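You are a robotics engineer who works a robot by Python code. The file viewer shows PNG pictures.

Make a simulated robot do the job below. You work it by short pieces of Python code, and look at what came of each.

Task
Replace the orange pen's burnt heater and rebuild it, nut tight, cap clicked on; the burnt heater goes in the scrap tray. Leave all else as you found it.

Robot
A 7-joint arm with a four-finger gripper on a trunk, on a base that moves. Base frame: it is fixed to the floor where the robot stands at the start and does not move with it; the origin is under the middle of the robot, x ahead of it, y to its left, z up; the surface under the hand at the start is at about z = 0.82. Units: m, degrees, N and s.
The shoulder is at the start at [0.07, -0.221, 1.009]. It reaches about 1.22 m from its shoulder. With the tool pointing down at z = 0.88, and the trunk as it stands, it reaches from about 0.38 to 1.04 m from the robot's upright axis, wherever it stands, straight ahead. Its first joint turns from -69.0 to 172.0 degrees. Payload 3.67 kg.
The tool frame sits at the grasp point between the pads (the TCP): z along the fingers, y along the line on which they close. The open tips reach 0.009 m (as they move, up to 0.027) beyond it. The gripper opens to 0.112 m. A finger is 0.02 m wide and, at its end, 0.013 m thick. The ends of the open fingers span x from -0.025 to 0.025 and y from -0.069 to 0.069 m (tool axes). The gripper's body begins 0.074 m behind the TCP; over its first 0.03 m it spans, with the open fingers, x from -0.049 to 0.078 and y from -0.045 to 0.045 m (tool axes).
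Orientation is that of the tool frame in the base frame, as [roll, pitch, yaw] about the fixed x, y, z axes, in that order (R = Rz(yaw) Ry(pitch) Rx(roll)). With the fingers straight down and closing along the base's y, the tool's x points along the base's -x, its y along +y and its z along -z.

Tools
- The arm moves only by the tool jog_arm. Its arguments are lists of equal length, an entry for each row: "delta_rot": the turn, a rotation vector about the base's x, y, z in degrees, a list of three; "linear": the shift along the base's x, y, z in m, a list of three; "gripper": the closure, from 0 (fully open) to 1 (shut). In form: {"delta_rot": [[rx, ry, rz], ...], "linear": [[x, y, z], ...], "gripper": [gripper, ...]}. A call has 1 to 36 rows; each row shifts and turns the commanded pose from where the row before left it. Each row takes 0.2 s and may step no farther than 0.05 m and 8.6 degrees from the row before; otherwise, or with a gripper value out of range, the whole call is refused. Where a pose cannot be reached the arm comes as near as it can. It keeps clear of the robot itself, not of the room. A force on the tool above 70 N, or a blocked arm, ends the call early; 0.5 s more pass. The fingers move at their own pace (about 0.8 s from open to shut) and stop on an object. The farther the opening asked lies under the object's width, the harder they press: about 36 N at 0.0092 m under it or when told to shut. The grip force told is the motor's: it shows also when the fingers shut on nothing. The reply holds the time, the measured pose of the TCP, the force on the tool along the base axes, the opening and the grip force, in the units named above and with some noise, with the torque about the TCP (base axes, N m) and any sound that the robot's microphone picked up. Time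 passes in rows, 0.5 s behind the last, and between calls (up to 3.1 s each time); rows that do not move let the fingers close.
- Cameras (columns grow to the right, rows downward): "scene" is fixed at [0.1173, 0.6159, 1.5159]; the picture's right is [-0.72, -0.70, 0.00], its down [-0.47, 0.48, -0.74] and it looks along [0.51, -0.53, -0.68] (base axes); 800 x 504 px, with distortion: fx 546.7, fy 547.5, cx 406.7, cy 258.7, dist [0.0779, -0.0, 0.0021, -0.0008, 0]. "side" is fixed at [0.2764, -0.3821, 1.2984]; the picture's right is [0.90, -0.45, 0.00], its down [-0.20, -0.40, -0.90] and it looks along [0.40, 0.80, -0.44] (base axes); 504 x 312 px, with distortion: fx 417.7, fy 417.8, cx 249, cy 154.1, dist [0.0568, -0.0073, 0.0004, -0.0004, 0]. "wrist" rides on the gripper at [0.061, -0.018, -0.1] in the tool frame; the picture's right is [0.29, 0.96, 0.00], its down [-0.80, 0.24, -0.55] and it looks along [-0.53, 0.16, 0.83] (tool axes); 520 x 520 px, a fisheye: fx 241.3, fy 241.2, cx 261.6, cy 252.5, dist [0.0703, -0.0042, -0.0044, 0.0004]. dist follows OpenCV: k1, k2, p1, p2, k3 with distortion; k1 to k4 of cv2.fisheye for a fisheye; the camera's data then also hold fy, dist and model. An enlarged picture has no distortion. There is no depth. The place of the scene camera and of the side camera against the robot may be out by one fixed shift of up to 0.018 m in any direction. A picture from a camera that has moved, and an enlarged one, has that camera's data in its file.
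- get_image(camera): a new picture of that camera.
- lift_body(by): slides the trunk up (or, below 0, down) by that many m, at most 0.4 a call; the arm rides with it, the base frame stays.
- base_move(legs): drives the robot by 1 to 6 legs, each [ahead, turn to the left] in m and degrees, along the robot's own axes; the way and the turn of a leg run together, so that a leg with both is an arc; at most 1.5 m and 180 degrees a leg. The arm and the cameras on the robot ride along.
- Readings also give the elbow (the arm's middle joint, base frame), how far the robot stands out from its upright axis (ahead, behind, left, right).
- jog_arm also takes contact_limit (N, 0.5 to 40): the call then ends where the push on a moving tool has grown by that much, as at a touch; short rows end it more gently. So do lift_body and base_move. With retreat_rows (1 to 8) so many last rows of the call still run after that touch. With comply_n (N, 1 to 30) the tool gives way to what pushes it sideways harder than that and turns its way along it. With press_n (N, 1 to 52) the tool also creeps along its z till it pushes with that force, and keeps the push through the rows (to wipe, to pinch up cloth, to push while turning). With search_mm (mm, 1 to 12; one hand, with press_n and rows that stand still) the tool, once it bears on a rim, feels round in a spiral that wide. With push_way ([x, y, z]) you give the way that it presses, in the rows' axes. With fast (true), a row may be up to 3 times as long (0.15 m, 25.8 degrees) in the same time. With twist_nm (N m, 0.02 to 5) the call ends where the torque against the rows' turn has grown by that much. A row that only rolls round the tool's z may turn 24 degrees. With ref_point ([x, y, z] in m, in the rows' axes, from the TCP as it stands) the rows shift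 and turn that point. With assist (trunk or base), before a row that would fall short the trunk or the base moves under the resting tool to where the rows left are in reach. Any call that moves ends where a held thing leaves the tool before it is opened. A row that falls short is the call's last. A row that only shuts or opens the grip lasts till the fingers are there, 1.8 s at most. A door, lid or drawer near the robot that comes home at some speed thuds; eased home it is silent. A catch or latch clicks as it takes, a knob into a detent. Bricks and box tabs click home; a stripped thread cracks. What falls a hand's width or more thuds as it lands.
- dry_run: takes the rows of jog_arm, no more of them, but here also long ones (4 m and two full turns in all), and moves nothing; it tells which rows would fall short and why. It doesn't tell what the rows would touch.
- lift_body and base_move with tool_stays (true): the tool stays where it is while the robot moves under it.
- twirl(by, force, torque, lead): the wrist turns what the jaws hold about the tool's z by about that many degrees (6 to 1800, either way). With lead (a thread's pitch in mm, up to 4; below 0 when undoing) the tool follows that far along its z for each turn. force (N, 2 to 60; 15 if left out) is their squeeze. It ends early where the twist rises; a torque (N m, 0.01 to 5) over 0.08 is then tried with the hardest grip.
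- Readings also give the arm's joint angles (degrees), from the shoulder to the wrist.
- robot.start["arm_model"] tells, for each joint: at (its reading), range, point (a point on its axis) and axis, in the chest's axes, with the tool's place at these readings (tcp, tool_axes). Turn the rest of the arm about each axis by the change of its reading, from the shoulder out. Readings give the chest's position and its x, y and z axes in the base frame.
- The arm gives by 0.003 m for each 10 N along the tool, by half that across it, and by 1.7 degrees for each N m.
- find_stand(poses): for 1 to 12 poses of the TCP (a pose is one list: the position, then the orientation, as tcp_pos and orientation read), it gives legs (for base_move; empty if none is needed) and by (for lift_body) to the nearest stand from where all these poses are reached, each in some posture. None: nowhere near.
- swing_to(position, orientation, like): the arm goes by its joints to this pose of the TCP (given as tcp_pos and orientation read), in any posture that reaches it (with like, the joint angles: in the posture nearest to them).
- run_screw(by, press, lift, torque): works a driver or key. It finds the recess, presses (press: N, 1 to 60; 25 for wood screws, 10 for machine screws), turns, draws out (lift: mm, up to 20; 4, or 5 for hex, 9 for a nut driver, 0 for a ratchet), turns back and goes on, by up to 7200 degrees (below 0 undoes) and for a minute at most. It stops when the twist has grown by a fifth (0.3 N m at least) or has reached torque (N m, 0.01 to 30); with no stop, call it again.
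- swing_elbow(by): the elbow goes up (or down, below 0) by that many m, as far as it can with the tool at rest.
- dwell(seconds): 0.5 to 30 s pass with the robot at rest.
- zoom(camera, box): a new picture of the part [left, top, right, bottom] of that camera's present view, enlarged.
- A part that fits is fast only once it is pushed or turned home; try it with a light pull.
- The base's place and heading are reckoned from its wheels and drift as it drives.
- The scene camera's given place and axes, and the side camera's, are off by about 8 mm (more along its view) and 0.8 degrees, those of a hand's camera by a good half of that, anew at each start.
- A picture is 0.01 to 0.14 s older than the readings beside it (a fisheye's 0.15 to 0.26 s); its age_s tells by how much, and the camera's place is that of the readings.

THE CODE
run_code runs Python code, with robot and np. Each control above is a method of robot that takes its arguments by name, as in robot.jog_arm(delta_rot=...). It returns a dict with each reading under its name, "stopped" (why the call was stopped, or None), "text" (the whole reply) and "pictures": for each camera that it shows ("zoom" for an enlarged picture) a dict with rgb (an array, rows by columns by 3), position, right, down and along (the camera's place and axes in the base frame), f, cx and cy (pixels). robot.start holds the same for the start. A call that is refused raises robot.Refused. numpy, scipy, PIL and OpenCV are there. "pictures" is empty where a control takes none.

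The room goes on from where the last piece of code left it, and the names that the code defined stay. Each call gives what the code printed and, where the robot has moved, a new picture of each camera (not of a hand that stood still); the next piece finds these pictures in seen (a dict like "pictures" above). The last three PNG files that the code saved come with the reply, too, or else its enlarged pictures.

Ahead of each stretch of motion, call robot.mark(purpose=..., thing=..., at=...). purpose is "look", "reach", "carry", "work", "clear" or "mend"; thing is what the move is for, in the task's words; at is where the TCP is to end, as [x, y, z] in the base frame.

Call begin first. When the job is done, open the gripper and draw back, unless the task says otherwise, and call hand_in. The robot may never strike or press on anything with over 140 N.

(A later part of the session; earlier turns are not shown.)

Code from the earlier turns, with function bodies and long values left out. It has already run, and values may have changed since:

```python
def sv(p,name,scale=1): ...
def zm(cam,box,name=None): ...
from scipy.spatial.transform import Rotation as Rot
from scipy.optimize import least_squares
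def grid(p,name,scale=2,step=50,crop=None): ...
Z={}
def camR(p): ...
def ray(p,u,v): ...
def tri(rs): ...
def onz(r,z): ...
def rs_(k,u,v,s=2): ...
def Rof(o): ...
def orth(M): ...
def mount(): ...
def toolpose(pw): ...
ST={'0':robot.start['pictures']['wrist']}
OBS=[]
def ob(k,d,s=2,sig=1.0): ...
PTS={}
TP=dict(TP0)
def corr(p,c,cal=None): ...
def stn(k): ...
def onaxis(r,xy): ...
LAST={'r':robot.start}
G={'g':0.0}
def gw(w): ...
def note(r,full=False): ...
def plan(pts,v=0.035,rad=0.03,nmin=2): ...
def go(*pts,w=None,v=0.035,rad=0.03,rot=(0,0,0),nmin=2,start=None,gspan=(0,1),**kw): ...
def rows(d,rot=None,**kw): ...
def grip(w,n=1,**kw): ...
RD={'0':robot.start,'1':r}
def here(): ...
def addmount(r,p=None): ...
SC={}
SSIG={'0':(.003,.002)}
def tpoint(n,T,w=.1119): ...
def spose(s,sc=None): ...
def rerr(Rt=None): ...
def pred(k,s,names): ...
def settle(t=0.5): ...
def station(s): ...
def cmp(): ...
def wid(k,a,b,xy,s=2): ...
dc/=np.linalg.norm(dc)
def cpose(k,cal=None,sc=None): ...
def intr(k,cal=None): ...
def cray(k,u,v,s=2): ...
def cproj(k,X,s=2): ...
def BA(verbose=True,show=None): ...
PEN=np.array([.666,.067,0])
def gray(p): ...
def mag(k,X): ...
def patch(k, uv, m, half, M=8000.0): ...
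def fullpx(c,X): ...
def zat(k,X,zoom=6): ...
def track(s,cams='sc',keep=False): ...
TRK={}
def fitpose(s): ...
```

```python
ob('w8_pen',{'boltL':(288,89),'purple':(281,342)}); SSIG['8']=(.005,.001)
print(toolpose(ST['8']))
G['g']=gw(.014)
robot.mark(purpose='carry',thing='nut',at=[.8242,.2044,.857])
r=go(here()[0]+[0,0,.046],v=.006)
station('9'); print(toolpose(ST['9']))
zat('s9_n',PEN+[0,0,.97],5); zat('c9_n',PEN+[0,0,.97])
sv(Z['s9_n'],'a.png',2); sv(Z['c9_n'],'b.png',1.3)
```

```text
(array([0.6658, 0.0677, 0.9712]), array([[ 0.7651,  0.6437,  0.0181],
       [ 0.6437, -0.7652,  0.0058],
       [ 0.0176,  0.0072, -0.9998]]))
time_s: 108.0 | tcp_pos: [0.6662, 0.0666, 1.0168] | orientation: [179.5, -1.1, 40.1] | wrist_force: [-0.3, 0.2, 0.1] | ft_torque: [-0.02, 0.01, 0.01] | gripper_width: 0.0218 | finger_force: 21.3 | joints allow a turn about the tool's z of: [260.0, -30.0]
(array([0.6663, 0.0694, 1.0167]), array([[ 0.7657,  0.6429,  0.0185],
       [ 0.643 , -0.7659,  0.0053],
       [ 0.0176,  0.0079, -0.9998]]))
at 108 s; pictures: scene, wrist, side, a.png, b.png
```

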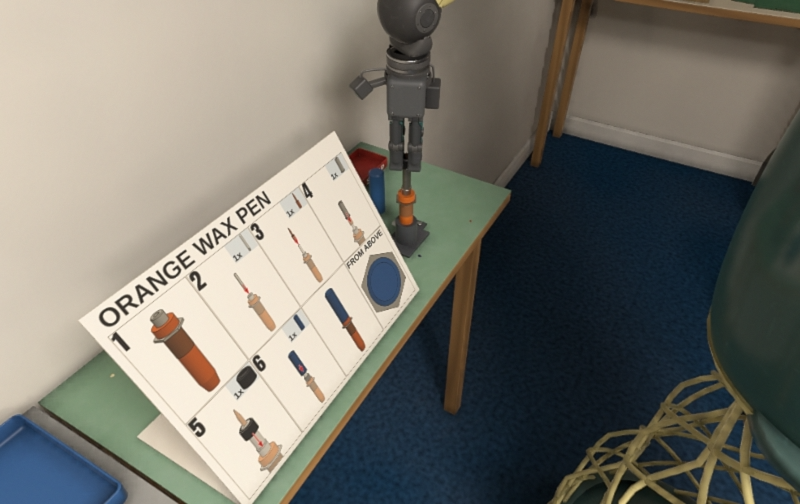

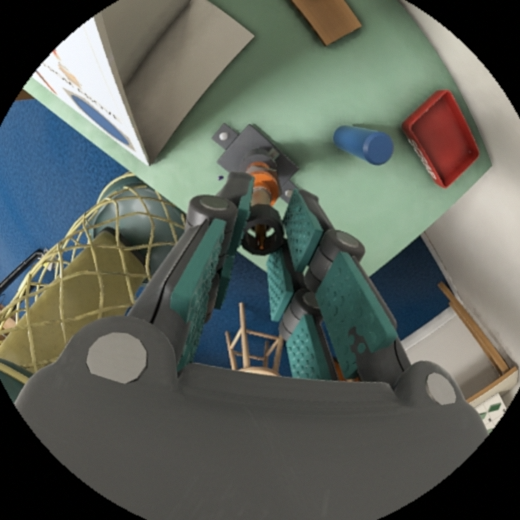

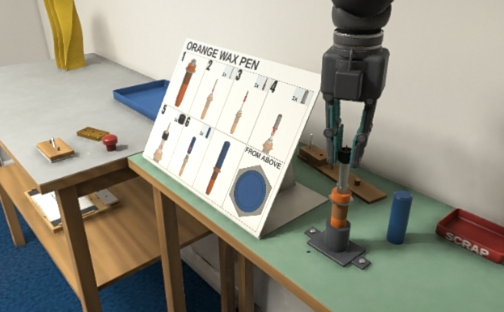

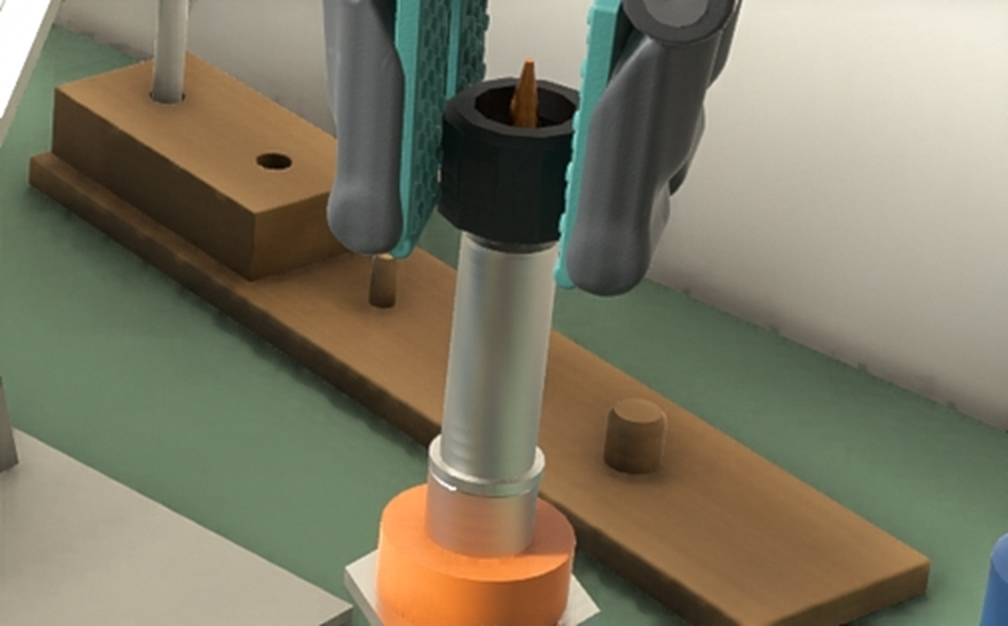

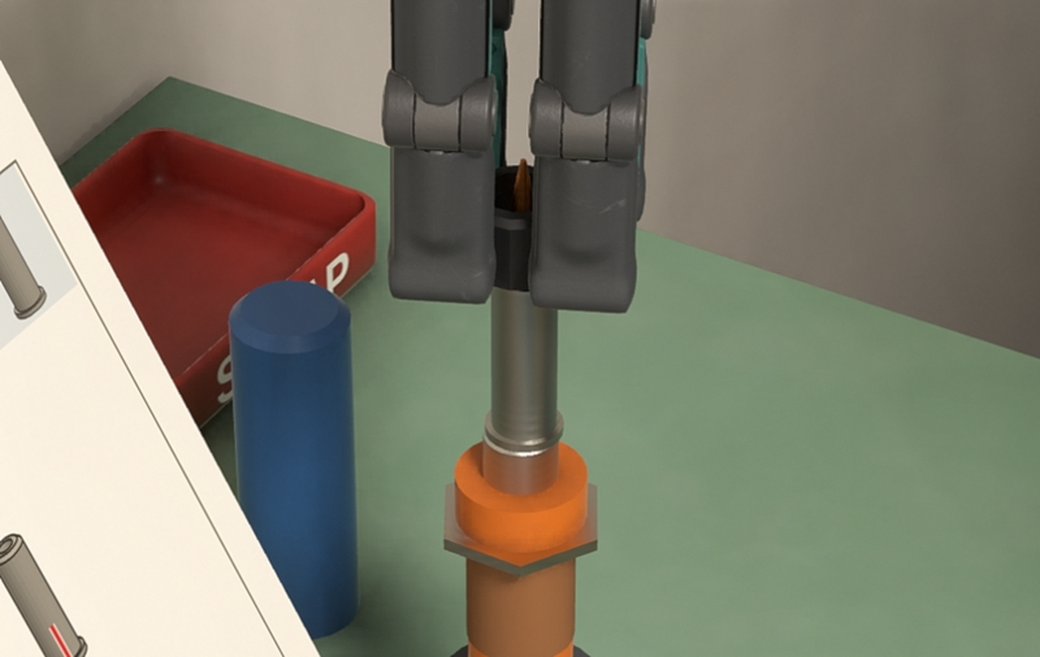

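```python
def tiltvec(R):
    z=R[:,2]; ax=np.cross([0,0,-1.],z); return ax  # small-angle rotvec that tilts straight-down to z
def turnrows(R0,dyaw,fr):
    tv=tiltvec(R0); B=Rot.from_rotvec(-tv).as_matrix()@R0; s=np.r_[0,np.cumsum(fr)/np.sum(fr)]
    Rs=[Rot.from_rotvec(tv*(1-a)).as_matrix()@Rot.from_euler('z',dyaw*a,degrees=True).as_matrix()@B for a in s]
    return np.array([Rot.from_matrix(b@a.T).as_rotvec(degrees=True) for a,b in zip(Rs,Rs[1:])])
p,R=here()
d1=np.array([[0,0,.008],[0,0,.014],[0,0,.014]])
P=np.array([p+d1.sum(0),[.675,.066,1.062],[.78,.066,1.045],[.82,.11,.99]])
tt=np.linspace(0,1,29); tt=np.sin(tt*np.pi/2)**1.0
Bz=np.array([(1-t)**3*P[0]+3*t*(1-t)**2*P[1]+3*t*t*(1-t)*P[2]+t**3*P[3] for t in tt]); d=np.vstack([d1,np.diff(Bz,axis=0)])
fr=np.r_[0,.3,.7,np.ones(25),.7,.4,.1]
rot=turnrows(R,-220.1,fr); print(np.abs(rot).max(0),len(d))
r=rows(d,rot); print(r['joint angles'],r['elbow'])
t,Rt=track('10',keep=False)
```

```text
[0.1433 0.0862 8.0919] 31
time_s: 114.4 | tcp_pos: [0.82, 0.1113, 0.9891] | orientation: [-179.9, 0.1, -179.7] | wrist_force: [-1.0, -0.3, 0.6] | ft_torque: [-0.02, -0.01, 0.01] | gripper_width: 0.0218 | finger_force: 21.8 | joints allow a turn about the tool's z of: [50.0, -230.0]
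[121.5, -12.4, 23.3, 78.1, -19.4, -45.2, 36.3] [0.5189, -0.0963, 1.5233]
[10] n=7 rms=0.80 true [0.8193 0.1117 0.9893] tool z [ 0.0021 -0.0008 -1.    ] yaw 0.32 | -reading [-0.7  0.4  0.2] -cam [1.6 1.8 0.3]
at 114 s; pictures: scene, wrist, side, 137_zoom.png, 138_zoom.png
```

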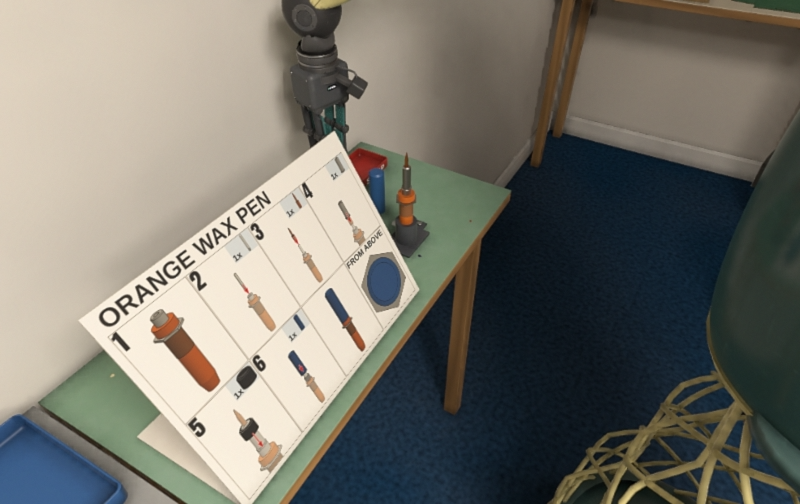

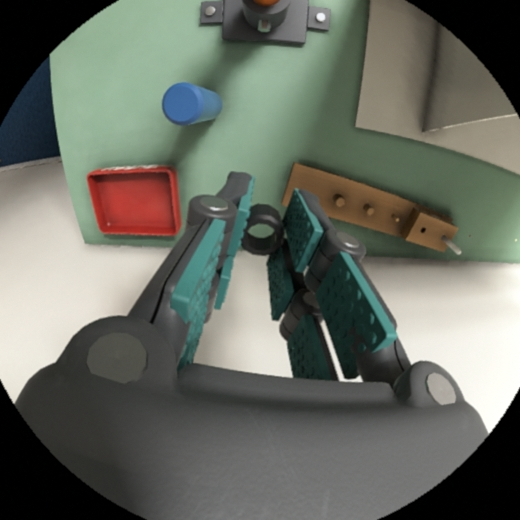

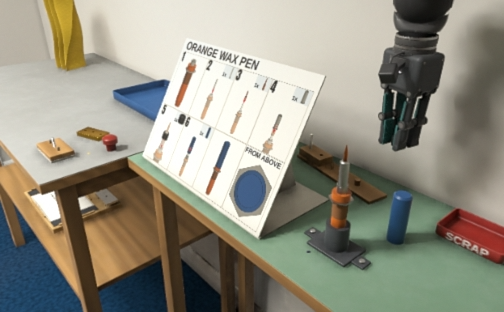

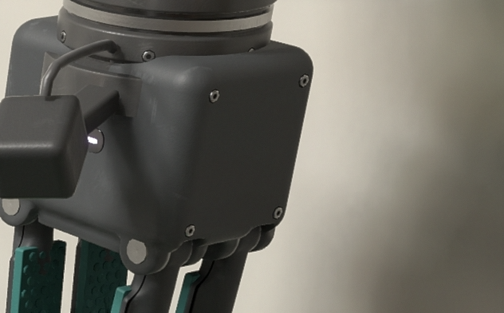

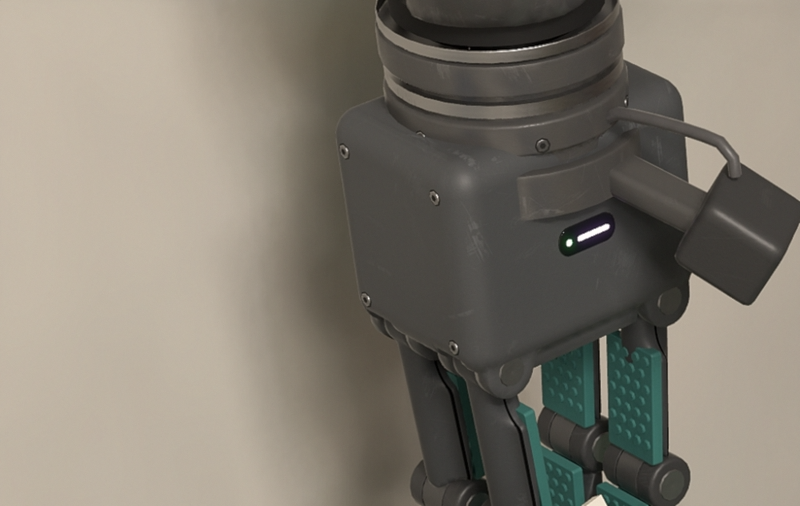

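```python
OBS.extend(TRK['10'])
Z['w10_rack']=zm('wrist',[320,170,410,260]); Z['w10_heat']=zm('wrist',[390,190,470,270]); Z['w10_nut']=zm('wrist',[218,180,306,268]); Z['w10_b']=zm('wrist',[150,0,370,180])
sv(Z['w10_rack'],'a.png',2); sv(Z['w10_heat'],'b.png',2); sv(Z['w10_nut'],'c.png',2)
pred('w10_rack',2,['peg1','peg2','peg3']); pred('w10_heat',2,['blkT','blkTF','blkTL','blkTFL','hole','hole2','heatTop','rackNL'])
t,Rt=spose('10'); print(cproj('w10_nut',t+Rt@[0,0,.012]))
```

```text
w10_rack {'peg1': [209.8, 423.4], 'peg2': [530.7, 497.5], 'peg3': [840.0, 571.4]}
w10_heat {'blkT': [346.3, 365.8], 'blkTF': [170.8, 625.1], 'blkTL': [831.6, 484.6], 'blkTFL': [626.6, 727.7], 'hole': [369.7, 530.5], 'hole2': [621.2, 588.4], 'heatTop': [849.6, 733.6], 'rackNL': [763.9, 409.4]}
[512.6241 692.4078]
at 114 s; pictures: a.png, b.png, c.png
```

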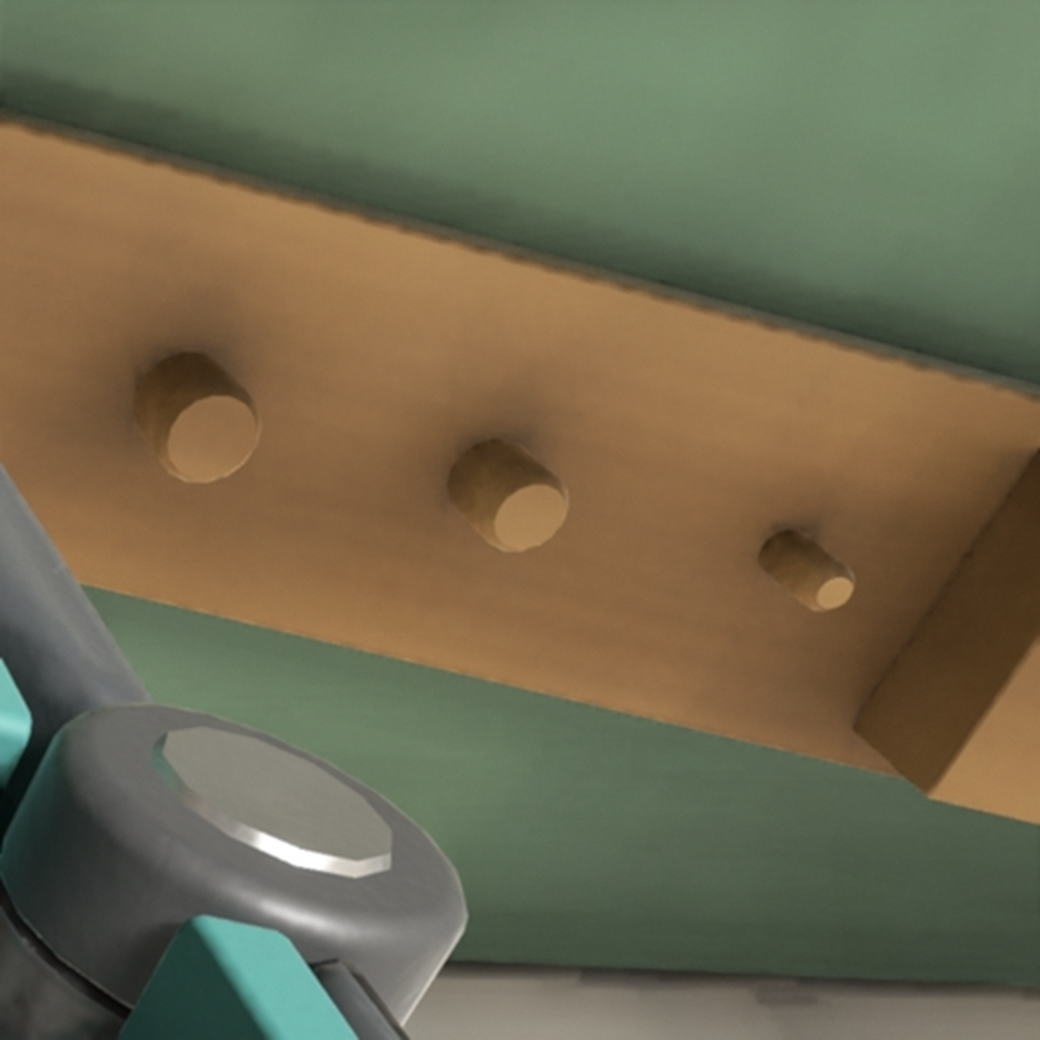

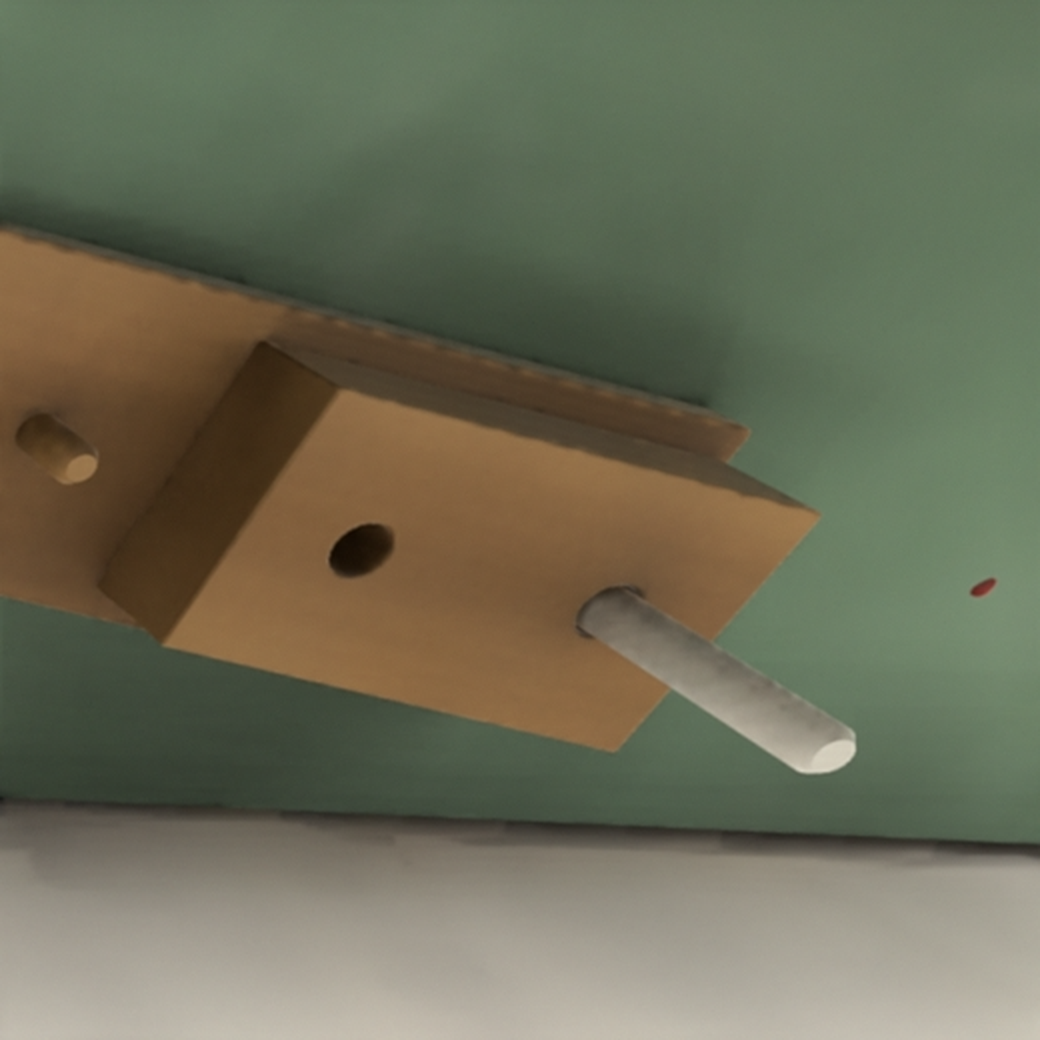

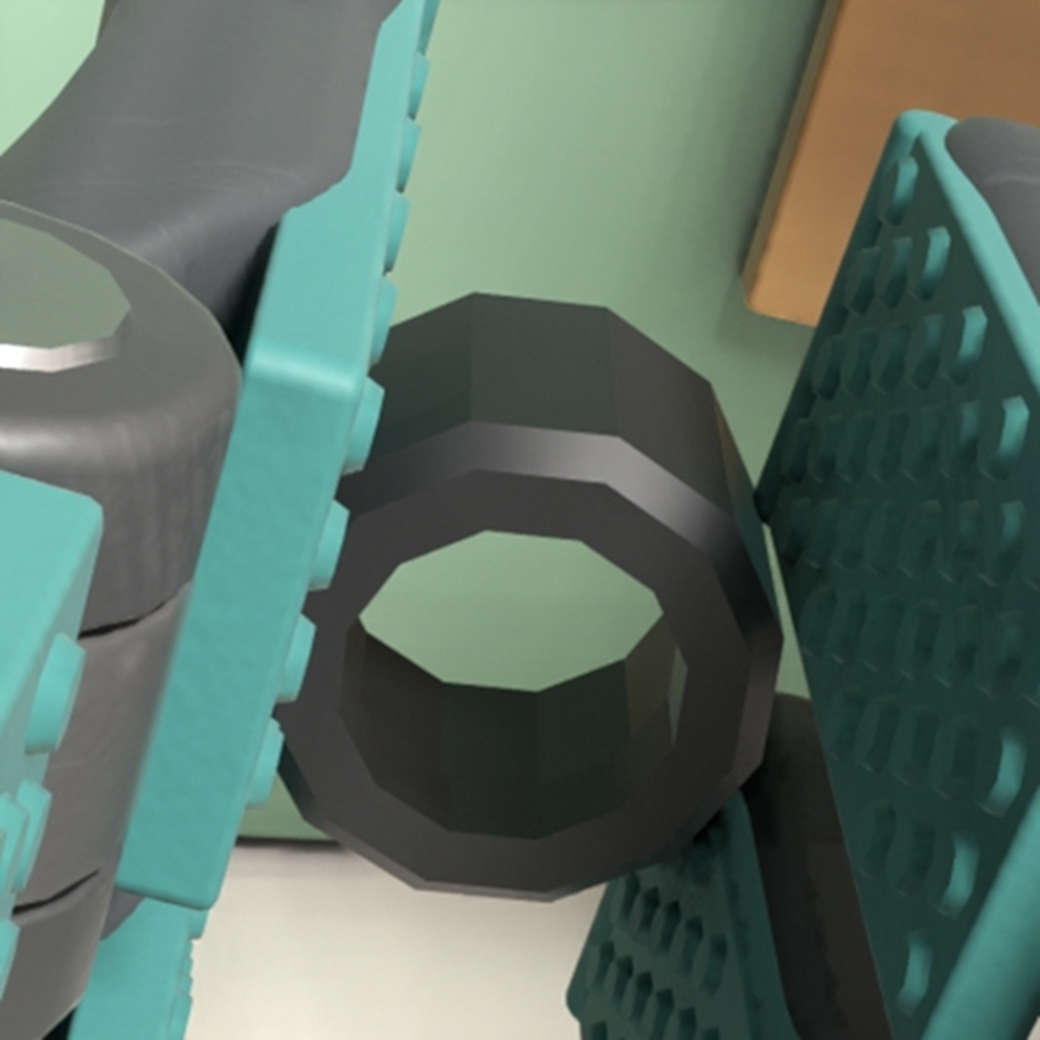

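```python
ob('w10_rack',{'peg1':(212,438),'peg2':(530,517),'peg3':(835,593)})
ob('w10_heat',{'blkT':(339,386),'blkB':(266,341),'blkTF':(164,644),'blkTL':(820,514),'blkTFL':(615,752),'hole':(362,550),'hole2':(609,612),'heatTop':(833,755),'rackNL':(749,431)})
sv(Z['w10_b'],'a.png',2.5); pred('w10_b',2.5,['boltR','boltL','foot','rackNR'])
```

```text
w10_b {'boltR': [372.2, 261.0], 'boltL': [953.6, 303.2], 'foot': [1050.2, 1003.7], 'rackNR': [786.4, 1187.0]}
at 114 s; pictures: a.png
```

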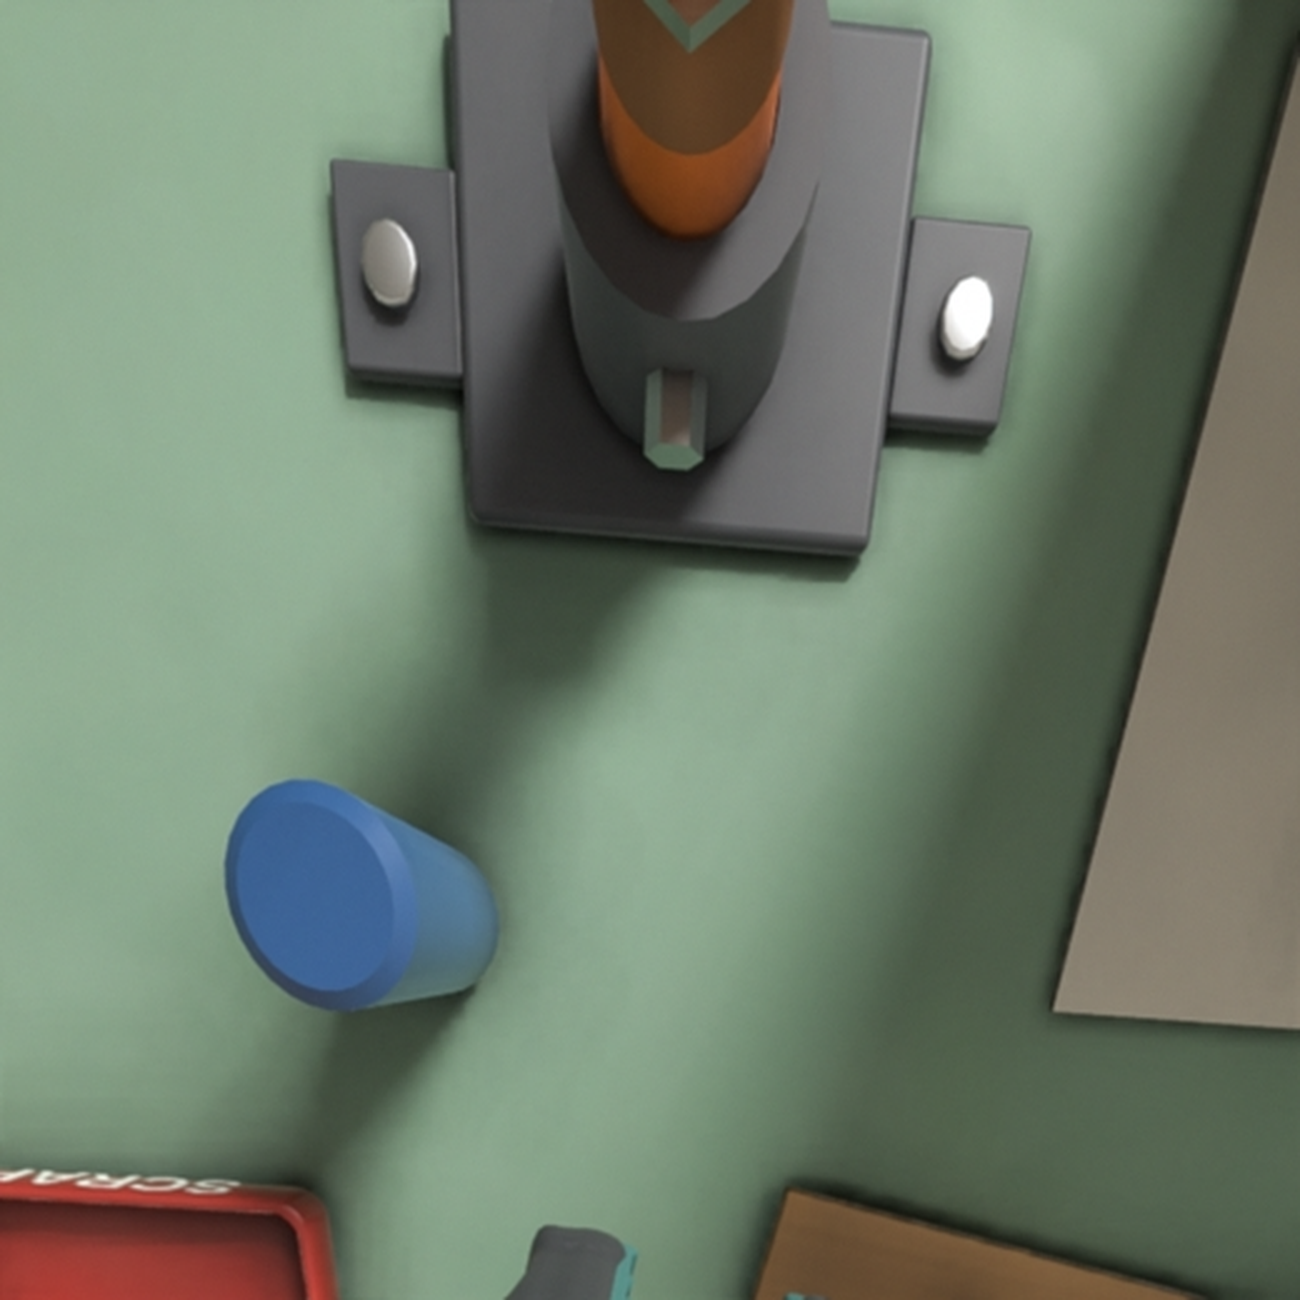

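```python
ob('w10_b',{'boltR':(389,263),'boltL':(967,318),'foot':(1055,1011),'rackNR':(788,1191)},s=2.5)
for s in SSIG: SSIG[s]=(np.array([.003,.003,.01]),.001)
def station(s):
    RD[s]=LAST['r']; ST[s]=robot.get_image(camera='wrist')['pictures']['wrist']; SSIG[s]=(np.array([.003,.003,.01]),.001)
import time; t0=time.time()
BA(show=['point','captop','peg1','peg2','peg3','hole2','heatTop','blkB','purple','shTR']); print(time.time()-t0)
PEN[:2]=PTS['point'][:2]
def fitpose(s):
    got=list({(o[0],o[1]):o for o in TRK.get(s,[])+[o for o in OBS if o[0][0]=='w' and stn(o[0])==s and o[1] in PTS]}.values()); a,Ra=toolpose(ST[s]); sg=np.array([.002,.002,.012])
    def res(x):
        t,Rt=spose(s,{s:x}); out=[]
        for k,n,u,v,sp in got:
            o,R=cpose(k,None,{s:x}); f,cx,cy=intr(k); q=((t+Rt@tpoint(n,TP) if n[:2]=='T:' else PTS[n])-o)@R; out+=[(f*q[0]/q[2]+cx-u)/sp,(f*q[1]/q[2]+cy-v)/sp]
        return np.r_[out,x[:3]/sg,x[3:]/.0012,Rot.from_matrix(Rt@Ra.T).as_rotvec()/sg,(t-a)/.0015]
    f=least_squares(res,np.zeros(6),x_scale=.001,loss='soft_l1',f_scale=2); SC[s]=f.x; t,Rt=spose(s)
    print(f'[{s}] n={len(got)} rms={np.sqrt(np.mean(f.fun[:-12]**2)) if got else 0:.2f} true',t,'tool z',Rt[:,2],'yaw %.2f'%np.degrees(np.arctan2(-Rt[0,1],Rt[1,1])),'| -reading',(f.x[3:]*1000).round(1),'-cam',((t-a)*1000).round(1)); return t,Rt
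def armclear(tcp,E=None,lat=-.06):
    W=np.array(tcp)+[0,0,.2215]
    if E is None:
        S=np.array([.07,-.221,1.29]); d=np.linalg.norm(W-S); e=(W-S)/d; a_=(.5214**2-.4814**2+d*d)/(2*d); hh=np.sqrt(.5214**2-a_**2)
        n_=np.array([0,0,1])-e[2]*e; n_/=np.linalg.norm(n_); E=S+a_*e+np.sqrt(hh**2-lat**2)*n_+lat*np.cross(n_,e)
    A=np.linspace(W,E,200); B=np.linspace(PTS['shTR'],PTS['shTL'],200); return round(np.linalg.norm(A[:,None]-B[None],axis=2).min()-.044,3)
print([armclear(p) for p in ([.824,.204,.856],[.807,.244,.88],[.804,.284,.875],[.799,.364,.885])])
```

```text
w [0.52 0.25 0.45] [-0.9 -0.9  7.   1.7  0.2  1.7] sd [0.13 0.12 0.06] [0.1 0.4 0.7 2.3 2.4 2.5]
s [-0.38 -0.01  0.48] [ 2.   7.9 19.6 -7.9  0.7 -2.1] sd [0.2  0.26 0.11] [2.1 1.3 3.2 4.7 3.4 3.6]
c [-1.08  0.1  -0.28] [-7.   6.3  5.2 -0.9  2.7  1. ] sd [0.22 0.24 0.14] [2.8 2.  6.3 6.3 3.3 4.2]
{'a': 24.9, 'b': 5.2, 'w': 57.1, 'zt': 8.9, 'a2': 24.8, 'b2': 5.5, 'w2': 58.5, 'zp': -35.5, 'xk': 26.5, 'yk': 69.3, 'zk': -39.9, 'xb': 26.4, 'yb': 28.1, 'zb': -77.3, 'xs': 19.1, 'ys': 40.7, 'zs': -86.7, 'zs2': -128.9, 'zl': 8.8}
0 vision-reading [0.  0.5 0.2] [ 0.04  0.03 -0.13]  vision-cam [0.  0.5 0.2] [ 0.04  0.03 -0.13]
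1 vision-reading [-0.8  0.5  0.7] [-0.02  0.01 -0.25]  vision-cam [ 1.3 -0.3  0.5] [ 0.05  0.14 -0.09]
2 vision-reading [-0.6 -0.2  0.1] [ 0.06 -0.13  0.03]  vision-cam [1.3 0.1 0.4] [ 0.06 -0.04 -0.04]
5 vision-reading [ 1.3  0.3 -1.6] [-0.13  0.12 -0.16]  vision-cam [0.1 0.5 0.1] [-0.11  0.21 -0.25]
6 vision-reading [ 0.4 -1.   0.5] [ 0.03  0.06 -0.03]  vision-cam [0.4 0.7 0.4] [0.13 0.07 0.02]
10 vision-reading [-0.2  0.1  0.3] [-0.07 -0.01  0.45]  vision-cam [2.1 1.6 0.4] [-0.02  0.05  0.38]
7 vision-reading [ 0.  -0.8 -0.5] [-0.08  0.02 -0.19]  vision-cam [-1.7 -1.6 -0.3] [-0.16 -0.03  0.04]
8 vision-reading [-0.   0.5 -0.1] [ 0.03 -0.    0.04]  vision-cam [-0.7 -0.4 -1.1] [ 0.03 -0.13  0.06]
point [0.6658 0.0674 1.0129] [0.5 0.5 0.9]
captop [0.6655 0.0673 1.0229] [0.5 0.4 0.9]
peg1 [0.8258 0.2054 0.8373] [0.9 0.9 1.2]
peg2 [0.8233 0.2455 0.8374] [0.9 1.  1.3]
peg3 [0.8211 0.2859 0.8374] [1.  1.2 1.3]
hole2 [0.8163 0.3662 0.8435] [1.2 1.5 1.3]
heatTop [0.8163 0.3661 0.8808] [1.2 1.6 1.3]
blkB [0.8001 0.3078 0.8255] [1.  1.2 1.3]
purple [0.6188 0.0797 0.8181] [0.5 0.5 1.1]
shTR [0.703  0.1829 1.0847] [1.3 1.2 1.3]
rms 0.5655318484188179 [('c10_scr', 'T:sc2,-a,+', [-2.8, 0.4])]
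4.850172996520996
[np.float64(0.044), np.float64(0.047), np.float64(0.045), np.float64(0.049)]
at 114 s; pictures: none, as the robot has not moved
```

```python
P1=PTS['peg1']
robot.mark(purpose='carry',thing='nut',at=[P1[0],P1[1],.855])
r=go([P1[0],P1[1],.93],[P1[0],P1[1],.874],v=.025,rad=.04,start=spose('10')[0],rot=(0,0,-.5)); print(r['elbow'],armclear(r['tcp_pos'],np.array(r['elbow'])))
t,Rt=track('11')
Z['w11_a']=zm('wrist',[190,140,400,300]); zat('s11_n',P1+[0,0,.015])
sv(Z['w11_a'],'a.png',2); sv(Z['s11_n'],'b.png',2); pred('w11_a',2,['peg1','peg2','peg3','blkT','blkB','rackNR'])
```

```text
time_s: 116.7 | tcp_pos: [0.8247, 0.2067, 0.8751] | orientation: [-179.8, 0.0, -180.0] | wrist_force: [-0.3, 0.2, -0.2] | ft_torque: [-0.02, -0.03, -0.01] | gripper_width: 0.0218 | finger_force: 21.4 | joints allow a turn about the tool's z of: [50.0, -230.0]
[0.5524, -0.0573, 1.3967] 0.056
[11] n=6 rms=0.92 true [0.8254 0.2059 0.8743] tool z [ 0.0008 -0.0049 -1.    ] yaw 0.04 | -reading [ 0.7 -0.8 -0.8] -cam [ 1.3 -0.2 -0.2]
w11_a {'peg1': [332.8, 540.2], 'peg2': [611.3, 599.7], 'peg3': [871.6, 655.7], 'blkT': [1115.6, 583.6], 'blkB': [1044.8, 534.1], 'rackNR': [-89.2, 219.0]}
at 117 s; pictures: scene, wrist, side, a.png, b.png
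```

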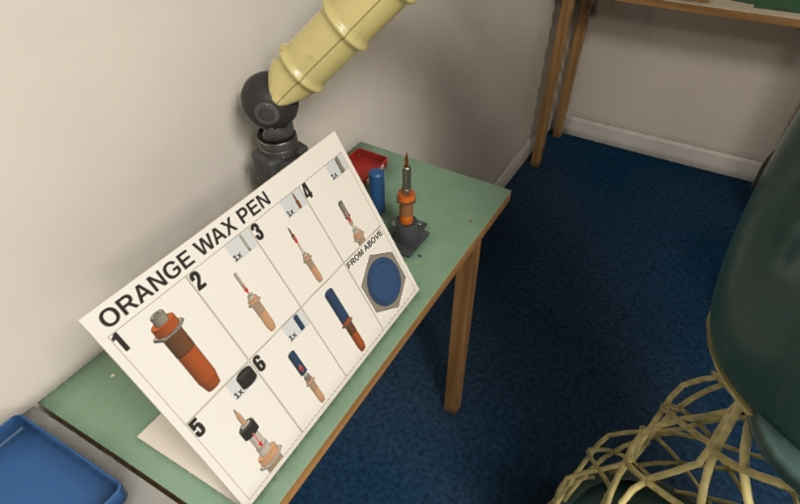

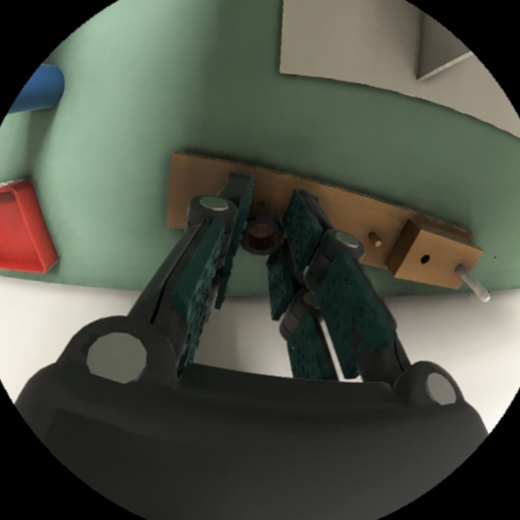

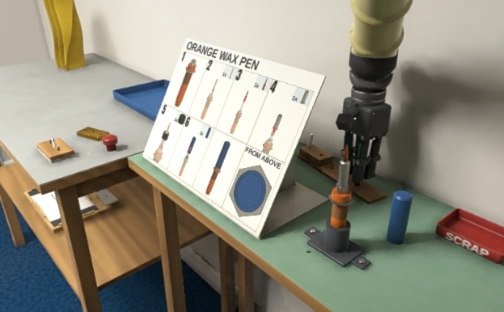

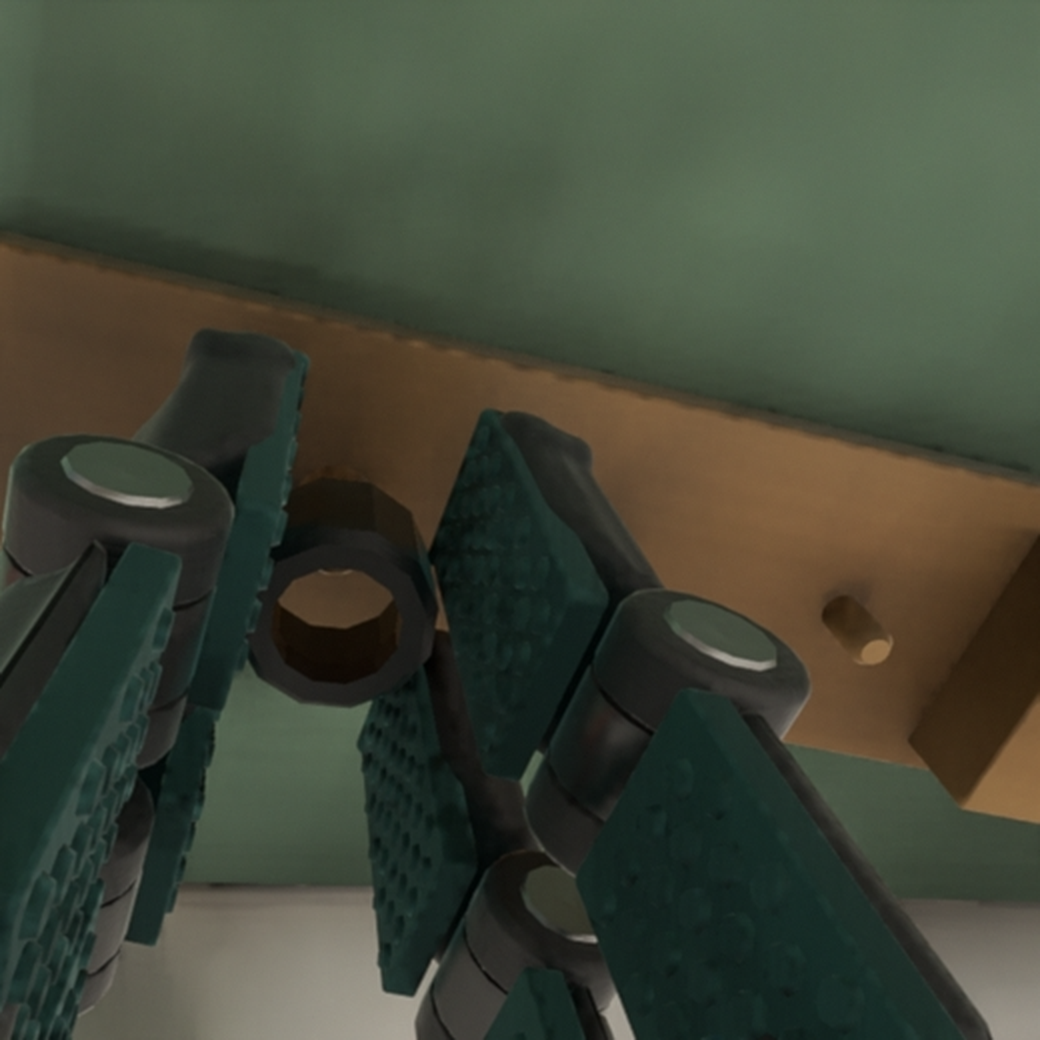

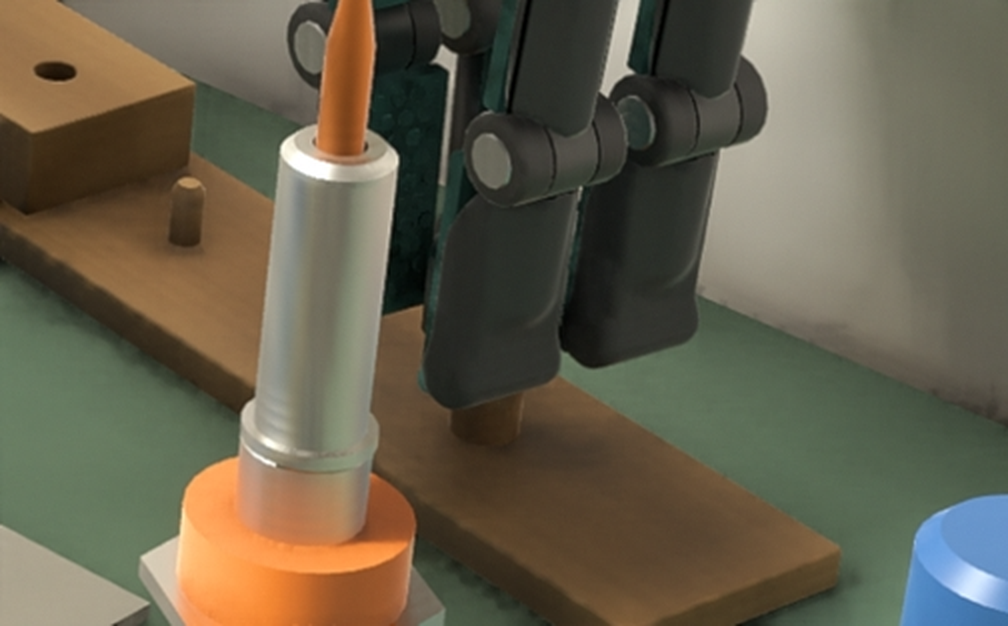

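```python
Z['w11_heat']=zm('wrist',[365,195,500,320]); Z['w11_end']=zm('wrist',[150,60,320,230]); OBS.extend(TRK['11'])
r=rows([[0,0,-.005]]*3+[[0,0,-.001]]*8,contact_limit=3)
t,Rt=track('12')
sv(Z['w11_heat'],'a.png',2.5); sv(Z['w11_end'],'b.png',2); pred('w11_heat',2.5,['peg3','blkT','blkB','blkTF','blkTL','blkTFL','hole','hole2','heatTop','rackNL']); pred('w11_end',2,['rackNR','rackFR','foot'])
```

```text
time_s: 119.1 | tcp_pos: [0.8267, 0.2045, 0.8563] | orientation: [-179.8, -0.1, -180.0] | wrist_force: [0.6, 0.3, -0.2] | ft_torque: [0.01, -0.02, 0.02] | gripper_width: 0.0218 | finger_force: 21.3 | joints allow a turn about the tool's z of: [50.0, -230.0] | stopped in row 10: the force on the tool changed by as much as was asked; the commanded pose now lies on the row's line, as far along as the tool got
[12] n=6 rms=0.68 true [0.8275 0.2041 0.8555] tool z [-0.0005 -0.0048 -1.    ] yaw -0.04 | -reading [ 0.8 -0.4 -0.8] -cam [0.6 1.1 0.5]
w11_heat {'peg3': [83.4, 560.3], 'blkT': [402.7, 465.9], 'blkB': [310.1, 401.2], 'blkTF': [194.1, 763.6], 'blkTL': [1012.4, 609.6], 'blkTFL': [739.8, 872.0], 'hole': [434.2, 658.2], 'hole2': [740.9, 723.4], 'heatTop': [1078.5, 971.3], 'rackNL': [905.6, 496.3]}
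w11_end {'rackNR': [240.1, 646.3], 'rackFR': [240.8, 1012.4], 'foot': [788.7, 182.4]}
at 119 s; pictures: scene, wrist, side, a.png, b.png
```

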